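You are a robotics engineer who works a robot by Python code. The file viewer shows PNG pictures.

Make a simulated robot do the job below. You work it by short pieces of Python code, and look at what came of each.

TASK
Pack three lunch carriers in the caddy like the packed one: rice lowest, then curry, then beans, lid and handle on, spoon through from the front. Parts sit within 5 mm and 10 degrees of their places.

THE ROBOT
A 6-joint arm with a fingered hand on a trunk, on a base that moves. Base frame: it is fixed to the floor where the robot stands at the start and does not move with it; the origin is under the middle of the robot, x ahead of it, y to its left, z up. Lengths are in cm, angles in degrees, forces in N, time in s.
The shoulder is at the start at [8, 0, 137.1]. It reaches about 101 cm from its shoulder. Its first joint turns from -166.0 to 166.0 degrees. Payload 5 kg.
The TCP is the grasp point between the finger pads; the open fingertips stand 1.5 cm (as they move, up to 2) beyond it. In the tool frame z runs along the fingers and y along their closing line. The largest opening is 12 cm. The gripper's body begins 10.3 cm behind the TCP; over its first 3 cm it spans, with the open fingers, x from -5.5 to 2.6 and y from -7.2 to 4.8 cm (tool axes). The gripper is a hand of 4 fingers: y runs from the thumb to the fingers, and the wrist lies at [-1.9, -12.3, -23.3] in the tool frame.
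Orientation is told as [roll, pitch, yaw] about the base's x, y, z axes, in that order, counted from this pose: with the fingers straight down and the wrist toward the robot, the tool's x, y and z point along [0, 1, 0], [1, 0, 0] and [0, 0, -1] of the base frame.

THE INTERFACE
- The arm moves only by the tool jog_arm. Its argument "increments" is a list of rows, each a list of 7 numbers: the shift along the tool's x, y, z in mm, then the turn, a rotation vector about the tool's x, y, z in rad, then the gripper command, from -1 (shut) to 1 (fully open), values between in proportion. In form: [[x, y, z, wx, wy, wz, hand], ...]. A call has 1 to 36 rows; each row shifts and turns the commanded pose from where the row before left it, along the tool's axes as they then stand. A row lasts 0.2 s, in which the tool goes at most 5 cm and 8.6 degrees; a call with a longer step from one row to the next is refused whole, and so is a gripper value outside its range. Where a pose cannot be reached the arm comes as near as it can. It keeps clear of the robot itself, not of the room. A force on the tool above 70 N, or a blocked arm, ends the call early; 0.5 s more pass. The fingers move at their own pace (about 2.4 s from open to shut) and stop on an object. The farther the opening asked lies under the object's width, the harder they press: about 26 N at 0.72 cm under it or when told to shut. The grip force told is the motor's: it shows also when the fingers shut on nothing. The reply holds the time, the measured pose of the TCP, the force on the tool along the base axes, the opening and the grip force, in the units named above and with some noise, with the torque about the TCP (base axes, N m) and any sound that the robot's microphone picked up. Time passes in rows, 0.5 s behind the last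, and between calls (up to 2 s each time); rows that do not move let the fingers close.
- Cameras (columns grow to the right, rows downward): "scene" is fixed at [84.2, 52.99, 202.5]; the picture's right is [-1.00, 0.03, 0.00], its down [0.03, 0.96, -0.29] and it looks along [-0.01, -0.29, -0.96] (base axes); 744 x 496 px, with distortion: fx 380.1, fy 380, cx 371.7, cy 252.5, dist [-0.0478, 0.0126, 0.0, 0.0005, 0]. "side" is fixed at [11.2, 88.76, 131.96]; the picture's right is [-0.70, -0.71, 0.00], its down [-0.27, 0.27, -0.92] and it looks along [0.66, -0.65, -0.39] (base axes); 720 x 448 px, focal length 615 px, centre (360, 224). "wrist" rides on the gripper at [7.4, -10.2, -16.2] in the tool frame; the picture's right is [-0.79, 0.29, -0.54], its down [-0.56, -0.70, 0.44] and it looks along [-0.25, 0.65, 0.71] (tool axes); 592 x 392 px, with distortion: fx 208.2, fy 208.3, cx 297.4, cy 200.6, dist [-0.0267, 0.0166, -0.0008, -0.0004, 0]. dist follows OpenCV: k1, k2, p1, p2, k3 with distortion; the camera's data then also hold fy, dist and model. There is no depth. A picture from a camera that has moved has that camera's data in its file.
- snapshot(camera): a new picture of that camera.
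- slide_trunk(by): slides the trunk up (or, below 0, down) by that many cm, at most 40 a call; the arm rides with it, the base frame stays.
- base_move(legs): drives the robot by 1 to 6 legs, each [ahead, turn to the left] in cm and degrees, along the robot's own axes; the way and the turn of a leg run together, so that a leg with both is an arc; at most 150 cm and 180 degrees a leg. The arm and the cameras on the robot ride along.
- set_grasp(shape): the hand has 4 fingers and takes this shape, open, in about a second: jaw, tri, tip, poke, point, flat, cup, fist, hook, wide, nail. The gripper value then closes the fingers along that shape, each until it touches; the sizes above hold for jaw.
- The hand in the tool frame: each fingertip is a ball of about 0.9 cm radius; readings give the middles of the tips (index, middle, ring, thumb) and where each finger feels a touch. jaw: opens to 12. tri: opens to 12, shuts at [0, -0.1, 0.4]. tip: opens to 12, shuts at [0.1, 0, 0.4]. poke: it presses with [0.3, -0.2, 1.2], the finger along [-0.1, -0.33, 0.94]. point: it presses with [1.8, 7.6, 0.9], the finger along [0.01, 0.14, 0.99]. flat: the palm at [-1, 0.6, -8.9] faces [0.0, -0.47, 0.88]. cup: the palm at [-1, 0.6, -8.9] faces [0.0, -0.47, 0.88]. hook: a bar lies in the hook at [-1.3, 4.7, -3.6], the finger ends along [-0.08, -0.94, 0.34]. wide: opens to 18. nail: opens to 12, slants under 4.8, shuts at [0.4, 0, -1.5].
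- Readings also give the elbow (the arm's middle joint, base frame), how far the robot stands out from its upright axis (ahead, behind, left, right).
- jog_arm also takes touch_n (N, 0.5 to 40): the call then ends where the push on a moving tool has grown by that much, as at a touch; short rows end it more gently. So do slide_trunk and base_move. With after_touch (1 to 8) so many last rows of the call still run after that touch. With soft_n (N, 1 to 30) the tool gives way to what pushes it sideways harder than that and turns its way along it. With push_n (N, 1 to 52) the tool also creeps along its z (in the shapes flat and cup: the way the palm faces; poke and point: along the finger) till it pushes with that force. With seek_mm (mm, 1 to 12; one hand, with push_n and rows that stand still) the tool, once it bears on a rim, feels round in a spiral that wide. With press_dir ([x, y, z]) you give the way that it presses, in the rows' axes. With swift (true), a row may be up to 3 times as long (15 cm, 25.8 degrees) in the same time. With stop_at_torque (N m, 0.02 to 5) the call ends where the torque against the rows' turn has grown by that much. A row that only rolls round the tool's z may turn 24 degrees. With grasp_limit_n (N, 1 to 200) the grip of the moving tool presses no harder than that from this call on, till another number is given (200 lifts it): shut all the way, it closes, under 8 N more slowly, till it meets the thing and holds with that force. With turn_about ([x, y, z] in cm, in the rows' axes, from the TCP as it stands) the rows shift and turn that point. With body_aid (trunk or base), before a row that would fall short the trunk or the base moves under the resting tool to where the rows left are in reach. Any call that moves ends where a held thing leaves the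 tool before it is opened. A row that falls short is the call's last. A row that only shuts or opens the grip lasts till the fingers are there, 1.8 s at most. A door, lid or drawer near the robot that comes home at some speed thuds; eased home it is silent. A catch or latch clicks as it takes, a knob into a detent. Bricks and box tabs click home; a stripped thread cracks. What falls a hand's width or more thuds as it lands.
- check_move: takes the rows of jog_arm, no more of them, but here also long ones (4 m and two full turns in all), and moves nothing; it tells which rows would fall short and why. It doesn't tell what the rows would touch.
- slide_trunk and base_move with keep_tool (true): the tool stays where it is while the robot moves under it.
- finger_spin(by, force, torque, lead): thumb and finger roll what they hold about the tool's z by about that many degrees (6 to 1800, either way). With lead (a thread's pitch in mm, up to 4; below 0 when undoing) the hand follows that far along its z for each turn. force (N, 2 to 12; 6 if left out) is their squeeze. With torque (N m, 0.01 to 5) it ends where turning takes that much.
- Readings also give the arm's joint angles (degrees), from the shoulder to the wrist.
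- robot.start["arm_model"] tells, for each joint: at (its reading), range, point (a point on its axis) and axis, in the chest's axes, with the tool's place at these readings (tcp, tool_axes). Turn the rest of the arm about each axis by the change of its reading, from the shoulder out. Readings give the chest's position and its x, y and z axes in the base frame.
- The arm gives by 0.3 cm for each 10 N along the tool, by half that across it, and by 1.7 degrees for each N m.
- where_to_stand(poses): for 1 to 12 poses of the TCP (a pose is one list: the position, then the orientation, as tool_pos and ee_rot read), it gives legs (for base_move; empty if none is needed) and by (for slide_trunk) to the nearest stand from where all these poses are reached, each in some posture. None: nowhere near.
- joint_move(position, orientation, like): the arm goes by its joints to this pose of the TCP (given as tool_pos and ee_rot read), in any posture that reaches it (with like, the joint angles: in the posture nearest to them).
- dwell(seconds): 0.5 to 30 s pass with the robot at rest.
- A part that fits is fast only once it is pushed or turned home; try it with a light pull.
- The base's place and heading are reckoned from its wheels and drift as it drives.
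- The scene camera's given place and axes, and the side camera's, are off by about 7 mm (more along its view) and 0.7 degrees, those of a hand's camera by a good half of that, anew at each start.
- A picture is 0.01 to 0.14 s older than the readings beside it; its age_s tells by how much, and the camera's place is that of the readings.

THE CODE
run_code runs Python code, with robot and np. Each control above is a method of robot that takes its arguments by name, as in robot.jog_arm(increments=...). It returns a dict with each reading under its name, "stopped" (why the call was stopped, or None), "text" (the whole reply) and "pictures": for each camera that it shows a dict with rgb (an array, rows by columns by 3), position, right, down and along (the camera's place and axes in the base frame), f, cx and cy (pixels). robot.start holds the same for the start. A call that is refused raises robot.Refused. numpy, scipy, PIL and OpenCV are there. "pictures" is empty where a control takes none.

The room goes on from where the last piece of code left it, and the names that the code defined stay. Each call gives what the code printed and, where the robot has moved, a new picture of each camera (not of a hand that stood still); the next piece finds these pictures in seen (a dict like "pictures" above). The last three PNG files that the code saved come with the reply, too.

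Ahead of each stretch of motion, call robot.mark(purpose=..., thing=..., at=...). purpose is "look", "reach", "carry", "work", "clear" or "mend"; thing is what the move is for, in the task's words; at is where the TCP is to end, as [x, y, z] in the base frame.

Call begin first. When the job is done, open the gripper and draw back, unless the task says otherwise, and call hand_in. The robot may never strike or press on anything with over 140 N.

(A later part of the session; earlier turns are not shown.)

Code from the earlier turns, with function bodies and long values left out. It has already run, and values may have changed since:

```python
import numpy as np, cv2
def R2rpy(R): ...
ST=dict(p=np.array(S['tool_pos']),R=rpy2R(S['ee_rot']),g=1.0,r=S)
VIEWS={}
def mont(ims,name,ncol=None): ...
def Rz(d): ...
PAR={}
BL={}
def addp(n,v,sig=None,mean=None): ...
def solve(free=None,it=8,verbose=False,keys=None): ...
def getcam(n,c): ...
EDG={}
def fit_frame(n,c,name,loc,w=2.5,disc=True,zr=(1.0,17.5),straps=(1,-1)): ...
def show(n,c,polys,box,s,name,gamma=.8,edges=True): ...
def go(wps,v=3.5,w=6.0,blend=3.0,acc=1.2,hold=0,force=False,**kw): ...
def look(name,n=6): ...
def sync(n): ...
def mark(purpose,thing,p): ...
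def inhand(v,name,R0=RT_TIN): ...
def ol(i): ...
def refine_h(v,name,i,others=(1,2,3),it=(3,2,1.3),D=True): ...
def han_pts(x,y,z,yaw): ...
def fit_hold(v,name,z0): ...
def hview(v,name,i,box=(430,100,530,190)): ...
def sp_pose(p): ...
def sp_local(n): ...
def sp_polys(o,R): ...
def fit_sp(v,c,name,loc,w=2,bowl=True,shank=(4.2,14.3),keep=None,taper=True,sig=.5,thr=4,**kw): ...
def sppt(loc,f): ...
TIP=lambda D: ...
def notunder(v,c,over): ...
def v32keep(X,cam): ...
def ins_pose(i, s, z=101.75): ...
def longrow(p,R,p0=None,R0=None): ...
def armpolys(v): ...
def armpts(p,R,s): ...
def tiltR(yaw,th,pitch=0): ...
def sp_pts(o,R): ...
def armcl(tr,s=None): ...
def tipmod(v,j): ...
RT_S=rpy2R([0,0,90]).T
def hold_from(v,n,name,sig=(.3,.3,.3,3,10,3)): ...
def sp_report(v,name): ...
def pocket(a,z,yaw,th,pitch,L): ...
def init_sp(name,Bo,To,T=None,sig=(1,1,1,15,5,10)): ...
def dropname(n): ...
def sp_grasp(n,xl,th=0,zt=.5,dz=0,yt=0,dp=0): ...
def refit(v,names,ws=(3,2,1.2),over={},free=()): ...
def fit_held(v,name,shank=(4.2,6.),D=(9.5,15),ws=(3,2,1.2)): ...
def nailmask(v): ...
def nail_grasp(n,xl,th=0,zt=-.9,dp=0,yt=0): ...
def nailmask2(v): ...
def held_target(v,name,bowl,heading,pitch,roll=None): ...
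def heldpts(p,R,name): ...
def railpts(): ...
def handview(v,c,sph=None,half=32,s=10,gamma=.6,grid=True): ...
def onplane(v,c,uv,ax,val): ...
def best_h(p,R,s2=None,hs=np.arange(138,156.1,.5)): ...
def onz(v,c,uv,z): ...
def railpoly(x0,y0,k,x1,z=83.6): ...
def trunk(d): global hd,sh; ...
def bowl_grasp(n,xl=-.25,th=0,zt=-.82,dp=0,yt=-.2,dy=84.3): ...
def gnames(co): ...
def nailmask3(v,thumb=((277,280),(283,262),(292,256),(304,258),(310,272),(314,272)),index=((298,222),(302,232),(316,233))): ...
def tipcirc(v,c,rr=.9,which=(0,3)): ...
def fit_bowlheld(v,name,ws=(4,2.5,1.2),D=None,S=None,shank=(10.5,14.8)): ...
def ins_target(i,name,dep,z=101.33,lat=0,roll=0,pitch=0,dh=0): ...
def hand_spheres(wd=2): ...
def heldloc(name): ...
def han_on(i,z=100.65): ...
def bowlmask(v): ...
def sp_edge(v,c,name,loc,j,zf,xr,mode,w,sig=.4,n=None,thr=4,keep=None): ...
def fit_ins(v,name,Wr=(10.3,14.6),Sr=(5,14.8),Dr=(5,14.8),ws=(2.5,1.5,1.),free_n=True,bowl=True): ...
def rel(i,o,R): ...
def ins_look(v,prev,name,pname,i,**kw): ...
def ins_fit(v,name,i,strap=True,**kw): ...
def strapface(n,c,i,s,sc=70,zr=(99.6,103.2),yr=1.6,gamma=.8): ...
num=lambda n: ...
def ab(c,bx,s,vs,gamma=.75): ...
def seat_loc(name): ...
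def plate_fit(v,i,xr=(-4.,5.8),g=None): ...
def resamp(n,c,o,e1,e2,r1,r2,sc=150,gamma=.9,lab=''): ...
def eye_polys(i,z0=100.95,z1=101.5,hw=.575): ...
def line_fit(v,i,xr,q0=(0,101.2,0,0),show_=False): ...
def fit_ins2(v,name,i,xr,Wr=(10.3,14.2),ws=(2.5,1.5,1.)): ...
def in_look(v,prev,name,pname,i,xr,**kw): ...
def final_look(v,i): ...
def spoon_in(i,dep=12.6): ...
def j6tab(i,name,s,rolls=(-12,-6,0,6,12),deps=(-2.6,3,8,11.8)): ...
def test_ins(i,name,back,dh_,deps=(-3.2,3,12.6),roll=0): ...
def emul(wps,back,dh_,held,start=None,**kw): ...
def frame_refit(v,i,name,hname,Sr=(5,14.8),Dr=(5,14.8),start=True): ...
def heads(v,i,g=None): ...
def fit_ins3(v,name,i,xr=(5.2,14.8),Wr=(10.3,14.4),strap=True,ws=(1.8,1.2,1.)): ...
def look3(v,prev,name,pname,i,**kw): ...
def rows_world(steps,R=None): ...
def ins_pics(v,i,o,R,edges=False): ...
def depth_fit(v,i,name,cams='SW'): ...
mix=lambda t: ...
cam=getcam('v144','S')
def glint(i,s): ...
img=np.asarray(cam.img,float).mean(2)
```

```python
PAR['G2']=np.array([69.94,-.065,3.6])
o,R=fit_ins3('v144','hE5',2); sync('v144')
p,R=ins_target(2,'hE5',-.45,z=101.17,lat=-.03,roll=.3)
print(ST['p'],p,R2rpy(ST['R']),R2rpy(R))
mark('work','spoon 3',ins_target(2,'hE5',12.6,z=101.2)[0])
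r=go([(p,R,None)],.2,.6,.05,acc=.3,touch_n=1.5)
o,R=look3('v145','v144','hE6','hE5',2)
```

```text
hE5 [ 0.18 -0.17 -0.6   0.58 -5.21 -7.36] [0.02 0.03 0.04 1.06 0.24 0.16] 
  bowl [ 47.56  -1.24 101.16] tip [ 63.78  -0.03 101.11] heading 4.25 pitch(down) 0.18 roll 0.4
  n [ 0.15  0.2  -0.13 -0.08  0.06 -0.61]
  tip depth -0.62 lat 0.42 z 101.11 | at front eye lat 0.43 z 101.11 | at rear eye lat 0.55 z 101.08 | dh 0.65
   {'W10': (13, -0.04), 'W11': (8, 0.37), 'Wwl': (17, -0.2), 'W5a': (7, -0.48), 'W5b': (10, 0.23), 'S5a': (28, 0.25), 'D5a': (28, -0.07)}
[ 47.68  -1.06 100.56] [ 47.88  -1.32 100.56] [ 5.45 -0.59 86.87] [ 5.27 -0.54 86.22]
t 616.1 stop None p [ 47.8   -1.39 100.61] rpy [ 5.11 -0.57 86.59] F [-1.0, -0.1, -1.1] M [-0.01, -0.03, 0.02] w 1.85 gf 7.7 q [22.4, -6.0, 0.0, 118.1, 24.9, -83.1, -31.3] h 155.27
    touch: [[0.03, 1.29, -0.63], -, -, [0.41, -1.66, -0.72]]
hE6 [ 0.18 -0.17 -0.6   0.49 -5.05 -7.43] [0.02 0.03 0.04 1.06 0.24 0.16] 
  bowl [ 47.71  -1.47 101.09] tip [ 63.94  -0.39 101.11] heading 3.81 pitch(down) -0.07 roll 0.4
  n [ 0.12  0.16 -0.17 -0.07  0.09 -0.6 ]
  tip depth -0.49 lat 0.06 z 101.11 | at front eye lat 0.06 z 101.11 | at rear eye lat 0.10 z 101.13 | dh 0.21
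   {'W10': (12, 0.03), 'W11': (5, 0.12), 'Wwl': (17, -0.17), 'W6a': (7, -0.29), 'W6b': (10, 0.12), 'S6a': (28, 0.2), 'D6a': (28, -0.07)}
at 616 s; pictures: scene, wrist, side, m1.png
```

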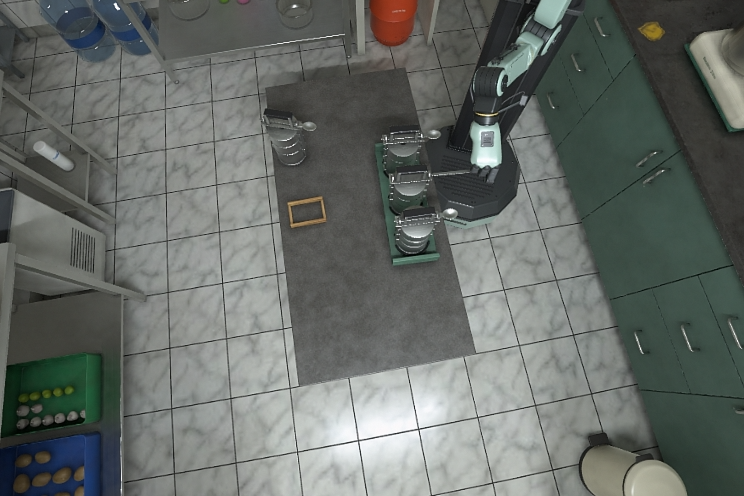

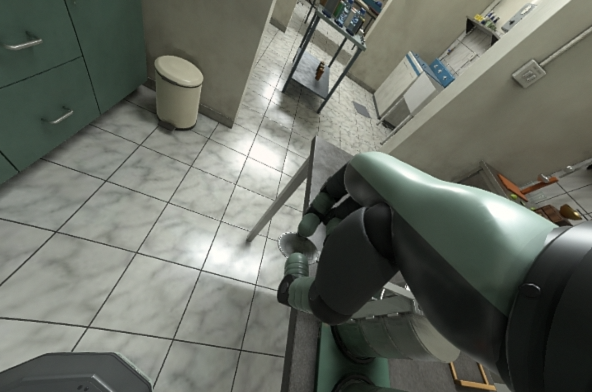

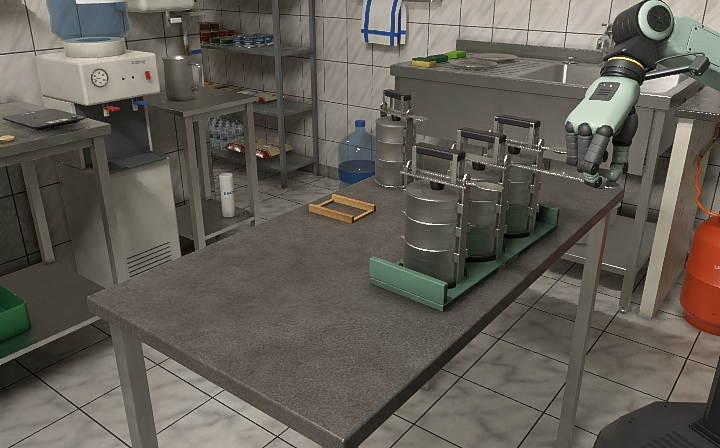

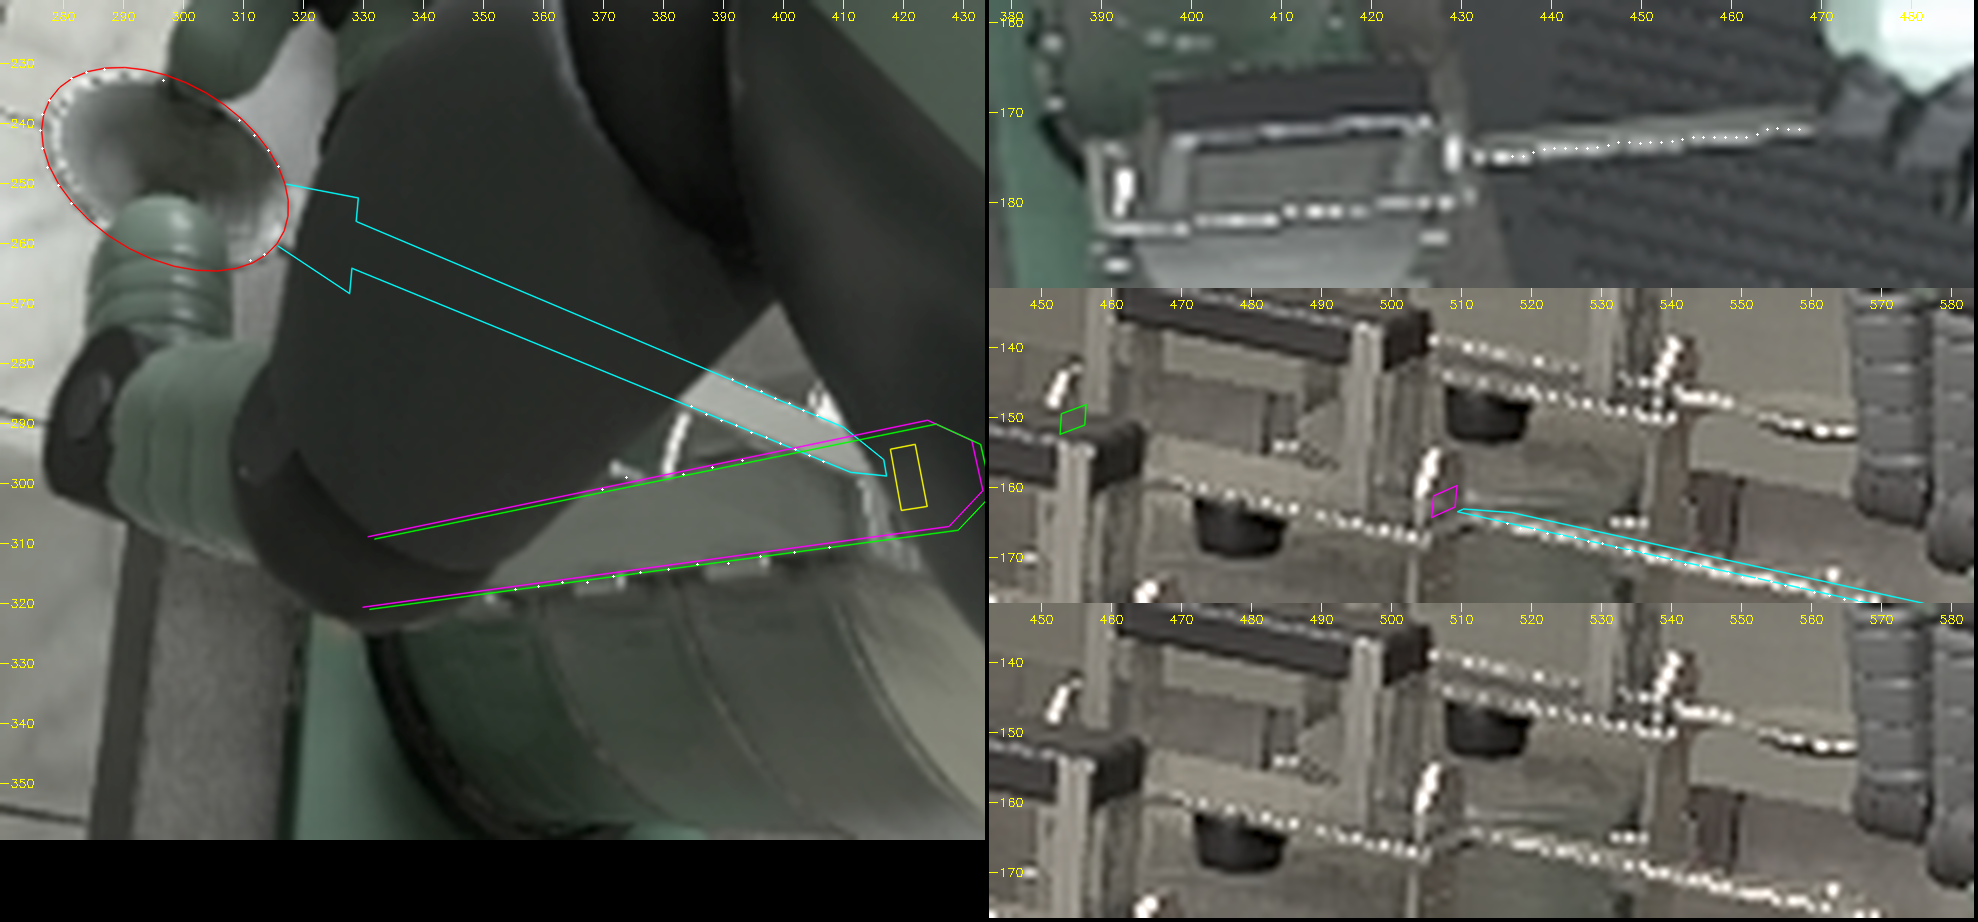

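```python
sync('v145')
p1,R1=ins_target(2,'hE6',-.25,z=101.17,lat=-.02,roll=.3,pitch=-.07); p2,R2=ins_target(2,'hE6',1.3,z=101.17,lat=-.02,roll=.3,pitch=-.07)
print(ST['p'],p1,p2,R2rpy(ST['R']),R2rpy(R2))
r=go([(p1,R1,None),(p2,R2,None)],.18,.6,.05,acc=.3,touch_n=1.3)
o,R=look3('v146','v145','hE7','hE6',2,xr=(5.2,13.8),Wr=(10.3,13.2))
```

```text
[ 47.85  -1.3  100.48] [ 48.09  -1.3  100.54] [ 49.63  -1.21 100.54] [ 5.05 -0.52 86.37] [ 5.04 -0.47 86.16]
t 619.1 stop None p [ 49.54  -1.44 100.71] rpy [ 4.98 -0.62 86.44] F [-1.3, 0.7, -0.2] M [0.03, 0.03, 0.03] w 1.85 gf 7.4 q [24.7, -4.5, 0.0, 116.7, 25.7, -83.9, -32.7] h 155.27
    touch: [[-0.04, 1.27, -0.57], -, -, [0.39, -1.69, -0.68]]
hE7 [ 0.18 -0.19 -0.63  0.6  -5.23 -7.43] [0.02 0.03 0.04 1.08 0.26 0.18] 
  bowl [ 49.51  -1.5  101.21] tip [ 65.76  -0.56 101.27] heading 3.28 pitch(down) -0.20 roll 0.3
  n [ 0.11  0.13 -0.14 -0.07  0.11 -0.61]
  tip depth 1.31 lat -0.24 z 101.27 | at front eye lat -0.23 z 101.26 | at rear eye lat -0.29 z 101.30 | dh -0.32
   {'W10': (8, -0.06), 'Wwl': (18, -0.06), 'W7a': (4, -0.62), 'W7b': (6, 0.13), 'S7a': (25, 0.08), 'D7a': (25, -0.03)}
at 619 s; pictures: scene, wrist, side, m1.png
```

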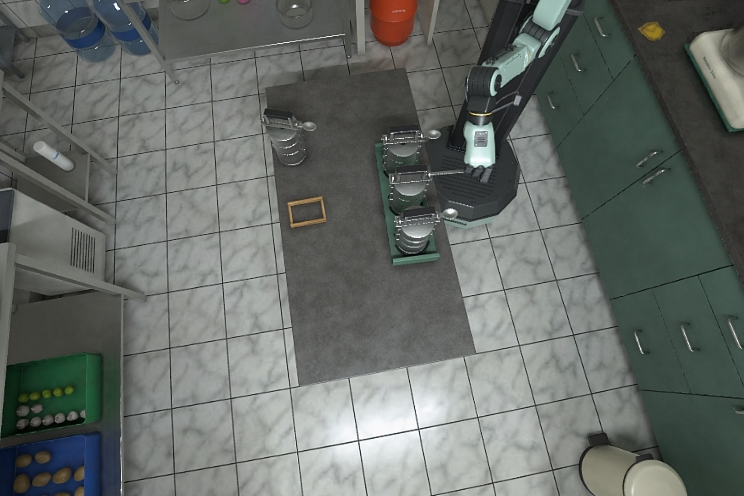

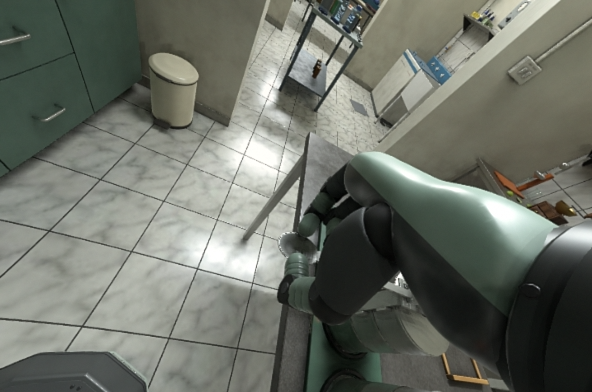

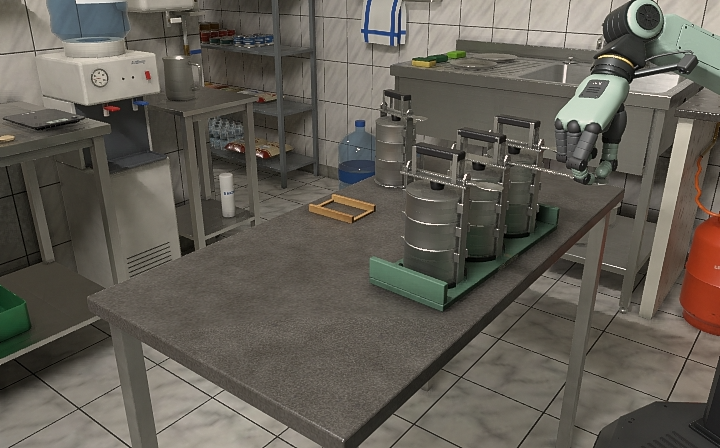

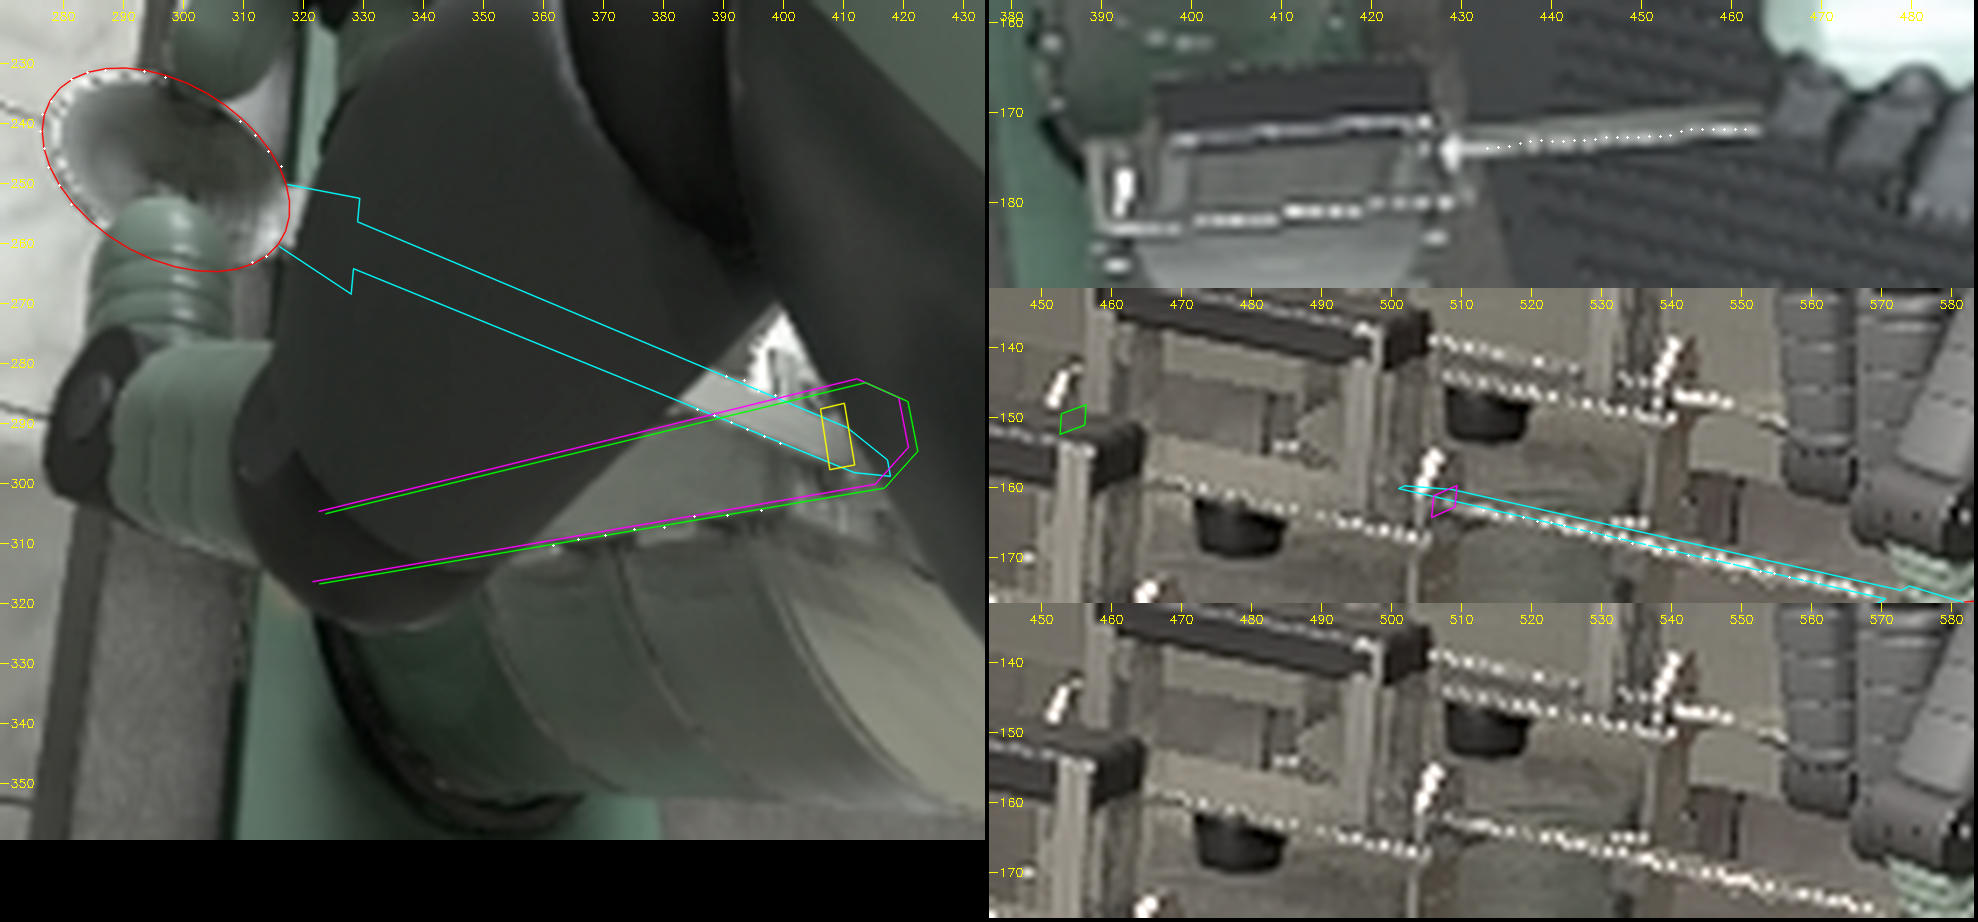

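```python
ims=[show(v,'D',[],np.array([448,124,528,262]),7,None,edges=False) for v in ['v145','v146']]
ims+= [np.vstack([show(v,'S',[],np.array([384,160,440,204]),10,None,edges=False) for v in ['v145','v146']])]
mont(ims,'m1.png')
for v in ('v145','v146'):
    addp('G2t',PAR['G2'],[.15,.15,1.])
    for k in [k for k in BL if 'G2t' in BL[k][0]]: BL.pop(k); EDG.pop(k,None)
    for w in (1.5,1.):
        fit_frame(v,'D','G2t',seat_loc('G2t'),1.2,disc=False,zr=(2,16),straps=(-1,)); solve(['G2t'],it=3)
    g=PAR['G2t']; print(v,g,(np.r_[g[:2],0]+Rz(g[2])@[-5.4,0,0])[:2]); plate_fit(v,2,xr=(-5.5,1))
```

```text
v145 [73.08 -5.7  -1.36] [67.68 -5.57]
v145 PL2 [ -0.03 100.77   0.14   0.59] [0.06 0.03 0.98 0.57]
v146 [62.65 12.25  7.4 ] [57.3  11.56]
v146 PL2 [ -0.05 100.76  -0.02   0.46] [0.06 0.03 0.98 0.57]
at 619 s; pictures: m1.png
```

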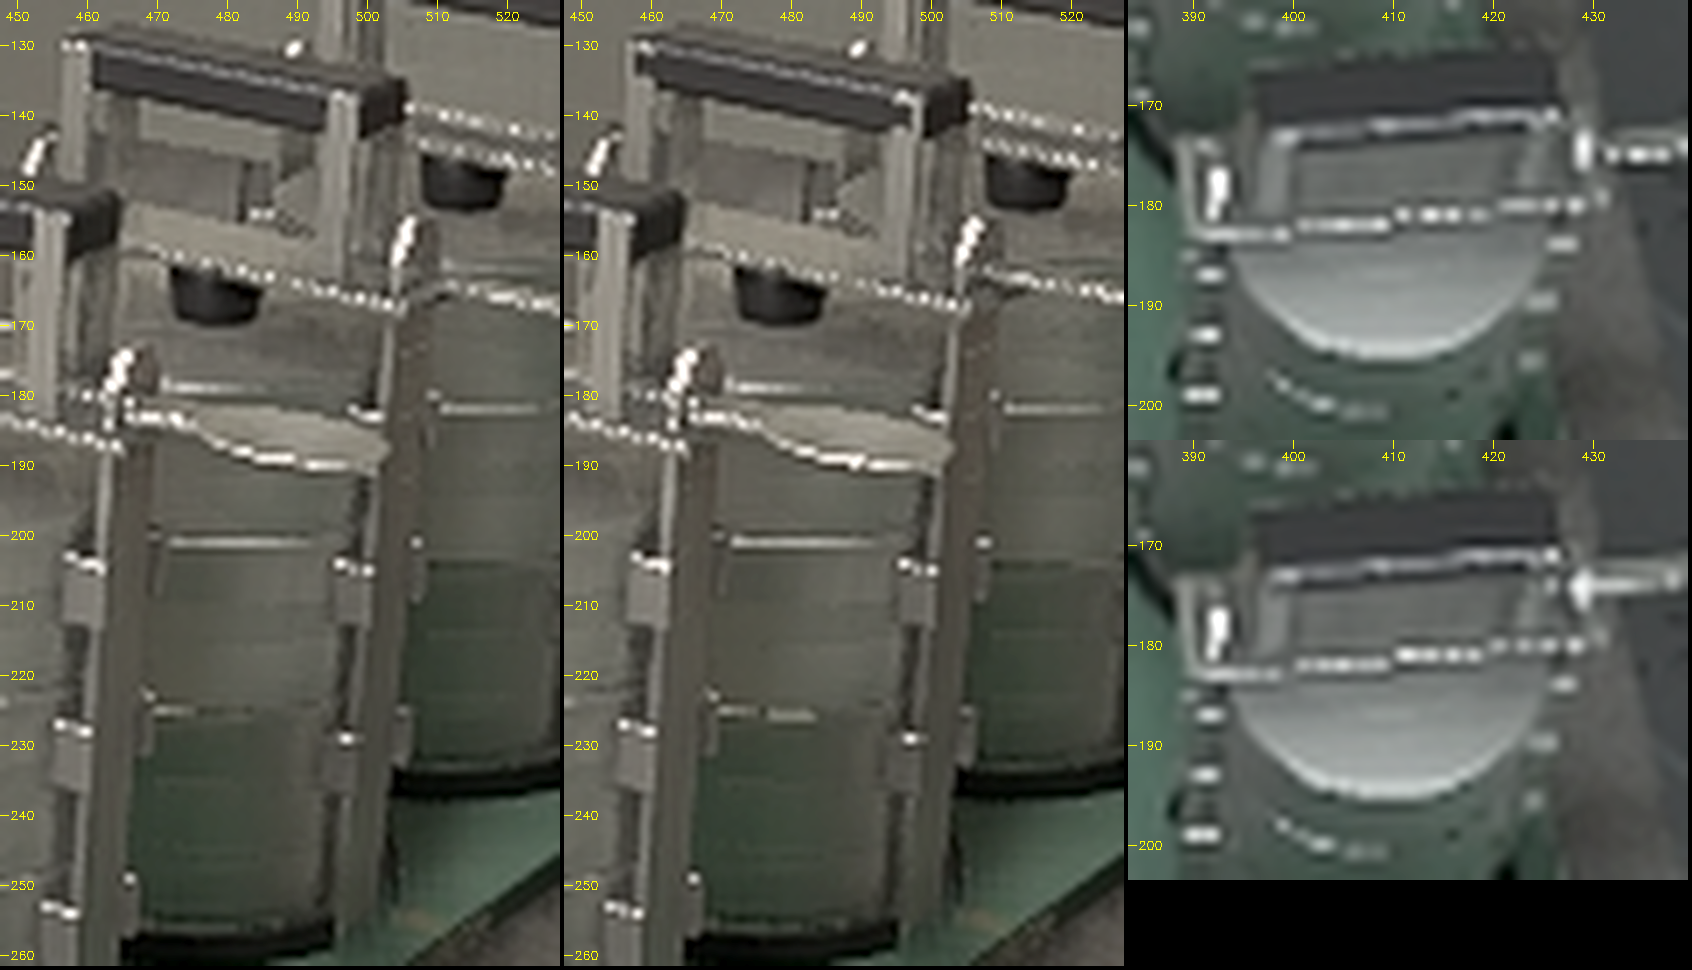

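```python
sync('v146')
p1,R1=ins_target(2,'hE7',3.,z=101.22,lat=-.08,roll=.3,pitch=0); p2,R2=ins_target(2,'hE7',10.2,z=101.21,lat=-.05,roll=.3,pitch=0)
print(ST['p'],p1,p2,R2rpy(ST['R']),R2rpy(R2))
r=go([(p1,R1,None),(p2,R2,None)],.45,.6,.3,acc=.2,touch_n=2.)
o,R=in_look('v147','v146','hE8','hE7',2,(7.5,12))
```

```text
[ 49.65  -1.31 100.57] [ 51.32  -1.14 100.58] [ 58.51  -0.66 100.57] [ 5.09 -0.54 85.83] [ 5.3  -0.55 86.15]
t 624.1 stop None p [ 58.29  -0.79 100.85] rpy [ 4.95 -0.62 86.48] F [0.0, 0.6, -0.7] M [0.02, 0.01, 0.03] w 1.86 gf 8.2 q [33.3, 4.9, 0.0, 106.4, 29.5, -86.8, -40.3] h 155.27
    touch: [[0.12, 1.28, -0.62], -, -, [0.27, -1.6, -0.75]]
hE8 [ 0.12 -0.13 -0.66  0.82 -4.69 -6.58] [0.02 0.03 0.04 0.92 0.42 0.26] 
  bowl [ 58.33  -0.76 101.41] tip [ 74.59  -0.05 101.32] heading 2.50 pitch(down) 0.30 roll 0.0
  n [ 0.11  0.16 -0.11 -0.07  0.09 -0.59]
  tip depth 10.16 lat -0.28 z 101.32 | at front eye lat -0.09 z 101.38 | at rear eye lat -0.30 z 101.32 | dh -1.10
   {'Wl': (16, -0.29), 'Wb': (10, 0.03), 'Sa': (13, -0.06), 'Da': (11, 0.08)}
v147 PL2 [  0.   100.86   1.08   2.14] [0.04 0.03 0.69 0.45]
at 624 s; pictures: scene, wrist, side, m1.png
```

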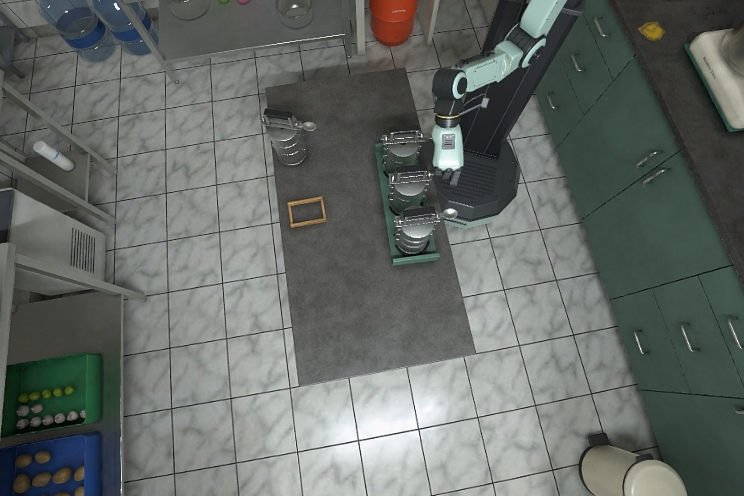

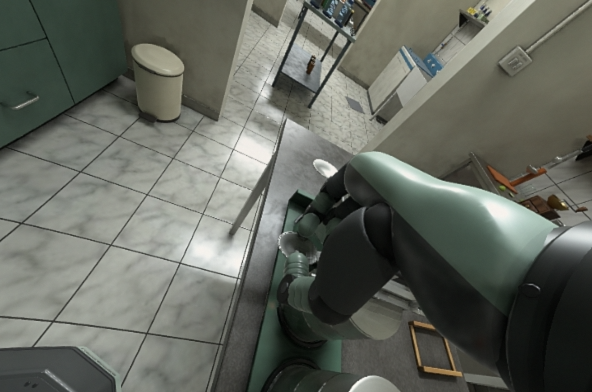

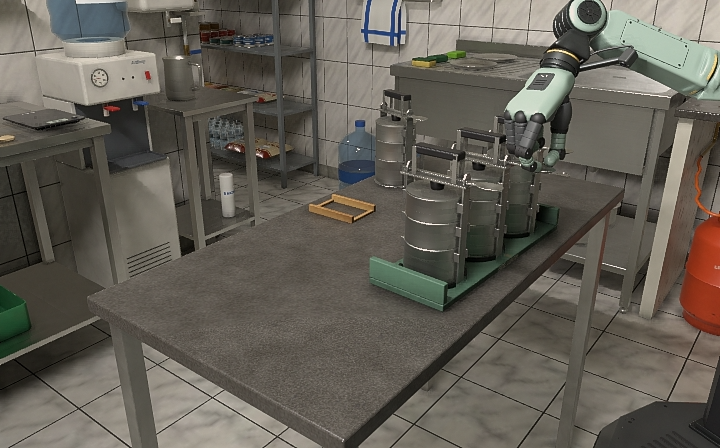

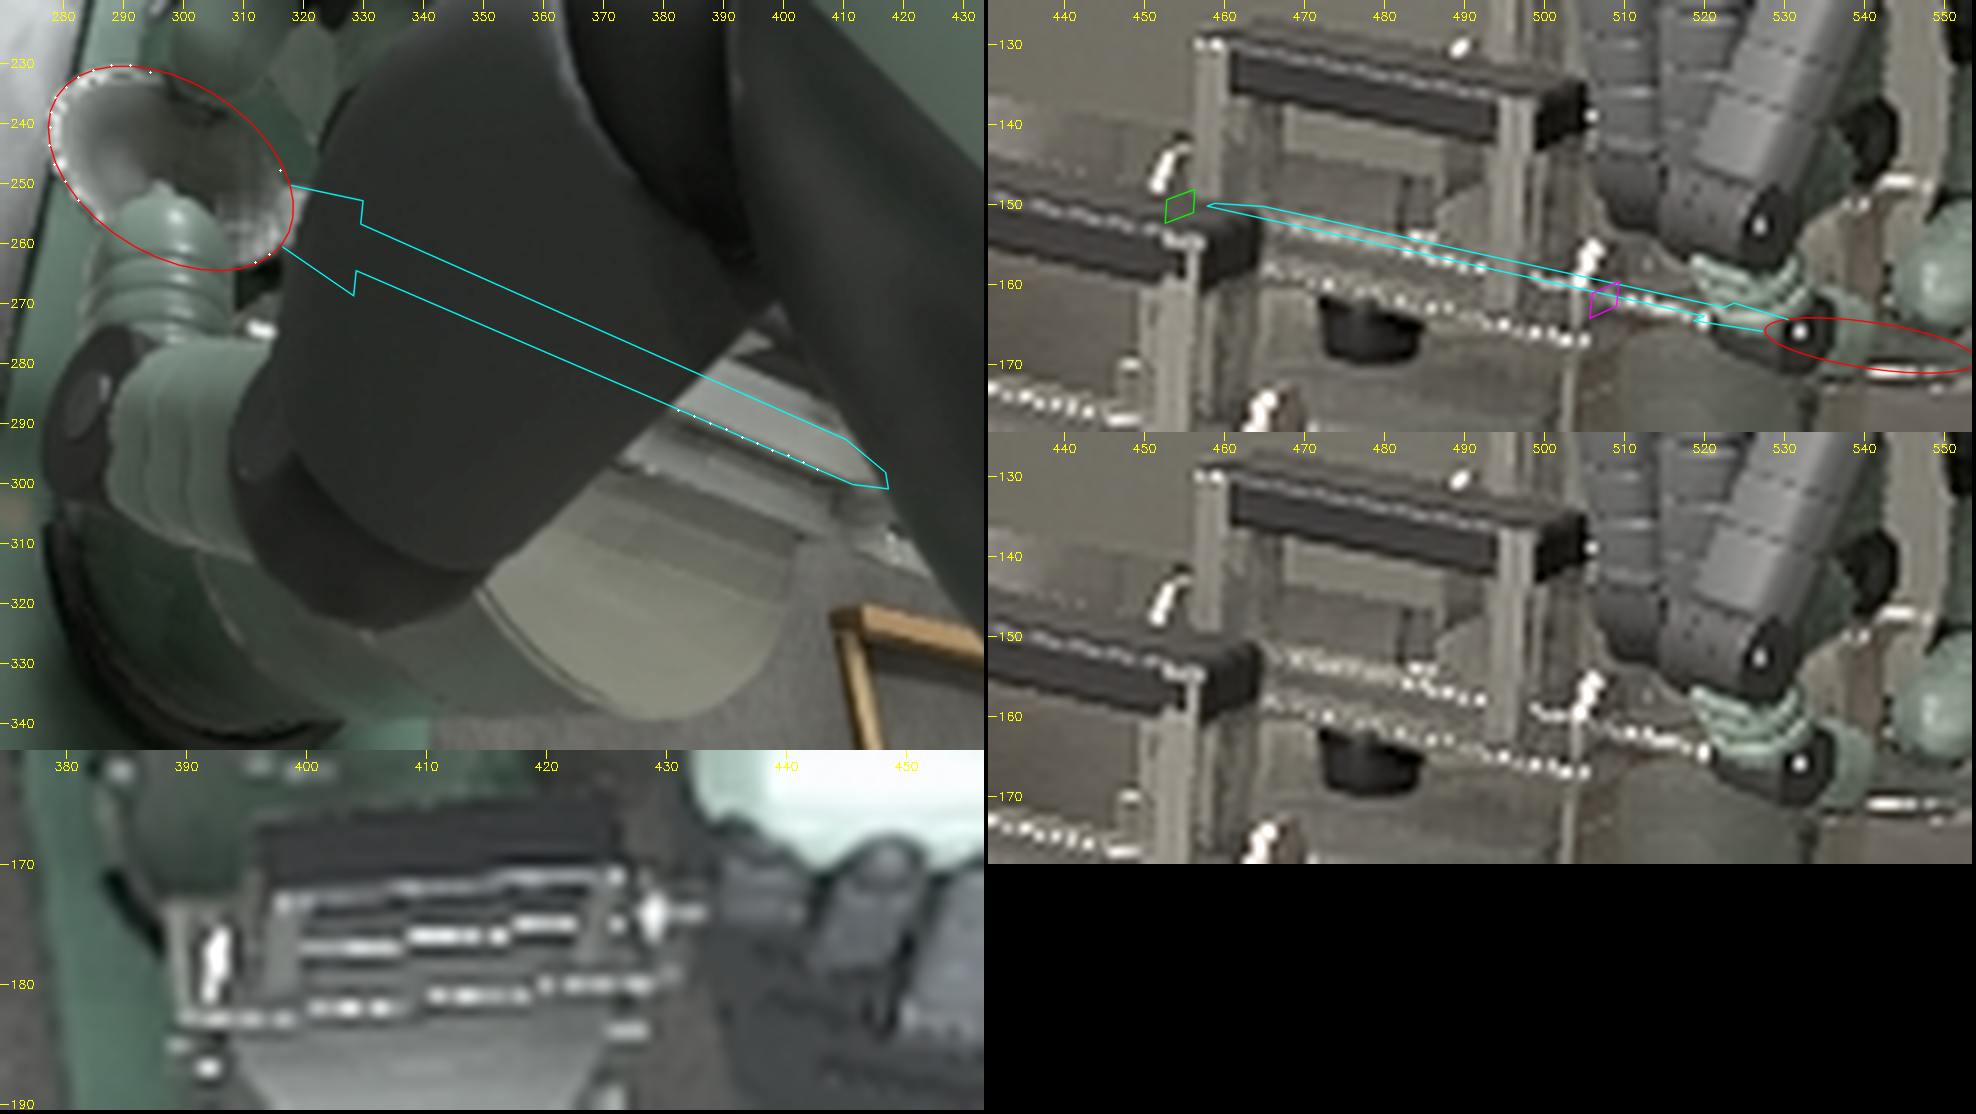

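```python
v='v147'; name='hE8'; loc=inhand(v,name,RT_S)
for k in [k for k in BL if k[0]=='edge' and k[1]==v and k[3]!='PL2']: BL.pop(k); EDG.pop(k,None)
for w in (1.5,1.):
    fit_sp(v,'W',name,loc,w,shank=None,taper=False,sig=.5)
    for j in((1,'a'),(-1,'b')): sp_edge(v,'W',name,loc,j,1,(10.3,14.2),'any',w,.35,thr=8)
    sp_edge(v,'S',name,loc,(.93,'a'),.8,(8,14.4),'bright',1.3,.35)
    sp_edge(v,'D',name,loc,(.93,'a'),.8,(8.8,14.3),'bright',1.3,.35)
    sp_edge(v,'D',name,loc,(.93,'c'),.8,(3.9,7.4),'bright',1.3,.35)
    solve(['n_'+v,name],it=3)
o,R=sp_report(v,name); print('  n',PAR['n_'+v]); rel(2,o,R)
print({k[2]+k[3][-1]:(len(rr),round(float(rr.mean()),2)) for k in BL if k[0]=='edge' and k[1]==v for rr in [BL[k][1](*[PAR[a] for a in BL[k][0]])]})
plate_fit(v,2,xr=(-5.5,1))
ins_pics(v,2,o,R,edges=True)
```

```text
hE8 [ 0.12 -0.13 -0.65  0.79 -4.77 -6.56] [0.02 0.03 0.04 0.92 0.23 0.16] 
  bowl [ 58.33  -0.72 101.4 ] tip [ 74.59  -0.01 101.34] heading 2.52 pitch(down) 0.21 roll 0.1
  n [ 0.11  0.21 -0.11 -0.07  0.06 -0.55]
  tip depth 10.16 lat -0.23 z 101.34 | at front eye lat -0.04 z 101.38 | at rear eye lat -0.25 z 101.34 | dh -1.08
{'S2': (30, -0.0), 'D2': (25, 0.06), 'Wl': (16, -0.29), 'Wb': (10, 0.06), 'Sa': (19, -0.13), 'Da': (16, 0.13), 'Dc': (10, 0.12)}
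v147 PL2 [ -0.1  100.76  -0.63   0.35] [0.06 0.04 0.98 0.59]
at 624 s; pictures: m1.png
```

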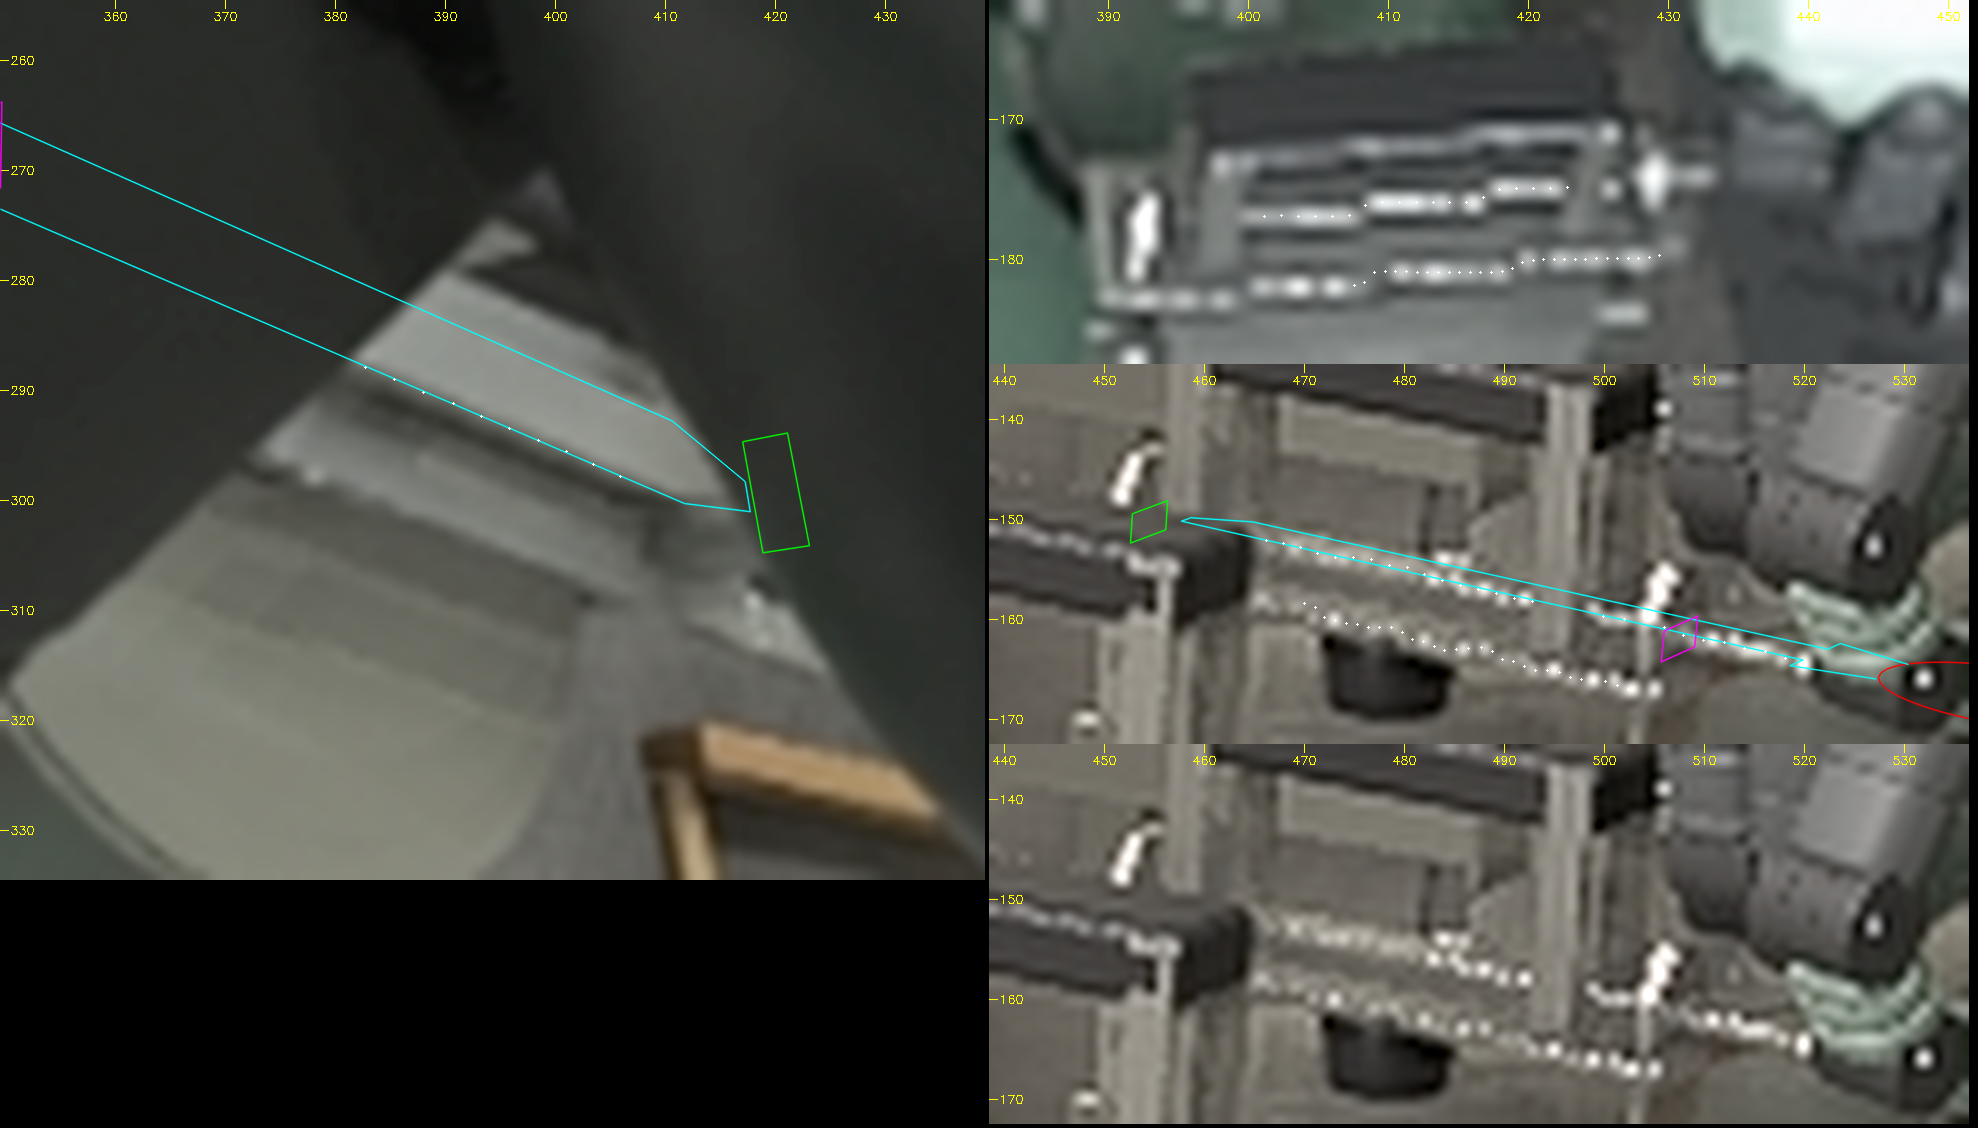

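```python
sync('v147')
p,R=ins_target(2,'hE8',10.42,z=101.22,lat=-.06,roll=.1,pitch=.15,dh=-.1)
print(ST['p'],p,R2rpy(ST['R']),R2rpy(R))
r=go([(p,R,None)],.15,.5,.05,acc=.3,touch_n=1.5)
def fit_mid(v,prev,name,pname,dep):
    look(v); addp('n_'+v,PAR['n_'+prev].copy(),[.1,.1,.1,.15,.15,.15]); addp(name,PAR[pname].copy(),[.08,.05,.05,1,1.5,2])
    loc=inhand(v,name,RT_S); bowlmask(v); d=dep-10.16
    for w in (2.,1.5,1.):
        fit_sp(v,'W',name,loc,w,shank=None,taper=False,sig=.5)
        if dep<11:
            for j in((1,'a'),(-1,'b')): sp_edge(v,'W',name,loc,j,1,(10.3,14.2),'any',w,.35,thr=8)
        sp_edge(v,'S',name,loc,(.93,'a'),.8,(8-d,14.4-d),'bright',1.3,.35)
        sp_edge(v,'D',name,loc,(.93,'a'),.8,(8.8-d,14.3-d),'bright',1.3,.35)
        if 7.4-d>5: sp_edge(v,'D',name,loc,(.93,'c'),.8,(3.9,7.4-d),'bright',1.3,.35)
        solve(['n_'+v,name],it=3)
    o,R=sp_report(v,name); print('  n',PAR['n_'+v]); rel(2,o,R)
    print({k[2]+k[3][-1]:(len(rr),round(float(rr.mean()),2)) for k in BL if k[0]=='edge' and k[1]==v for rr in [BL[k][1](*[PAR[a] for a in BL[k][0]])]})
    plate_fit(v,2,xr=(-5.5,1)); ins_pics(v,2,o,R,edges=True); return o,R
o,R=fit_mid('v148','v147','hE9','hE8',10.42)
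```

```text
[ 58.4   -0.59 100.74] [ 58.66  -0.67 100.6 ] [ 5.01 -0.54 85.93] [ 4.96 -0.6  86.91]
t 624.9 stop None p [ 58.56  -0.73 100.67] rpy [ 4.96 -0.6  87.19] F [-0.3, 1.3, 0.4] M [0.0, 0.05, 0.01] w 1.86 gf 7.3 q [33.6, 5.3, 0.0, 105.6, 30.1, -87.1, -41.5] h 155.27
    touch: [[0.1, 1.36, -0.63], -, -, [0.28, -1.63, -0.68]]
hE9 [ 0.13 -0.12 -0.64  1.04 -4.97 -5.85] [0.02 0.03 0.04 0.91 0.24 0.17] 
  bowl [ 58.48  -0.7  101.26] tip [ 74.73   0.1  101.26] heading 2.82 pitch(down) 0.01 roll -0.3
  n [ 0.11  0.21 -0.12 -0.07  0.04 -0.54]
  tip depth 10.31 lat -0.14 z 101.26 | at front eye lat 0.00 z 101.26 | at rear eye lat -0.15 z 101.26 | dh -0.78
{'Wl': (17, -0.41), 'Wb': (10, 0.04), 'Sa': (19, 0.05), 'Da': (16, 0.05), 'Dc': (8, -0.03)}
v148 PL2 [ -0.09 100.77  -0.56   0.35] [0.06 0.03 0.98 0.58]
at 625 s; pictures: scene, wrist, side, m1.png
```

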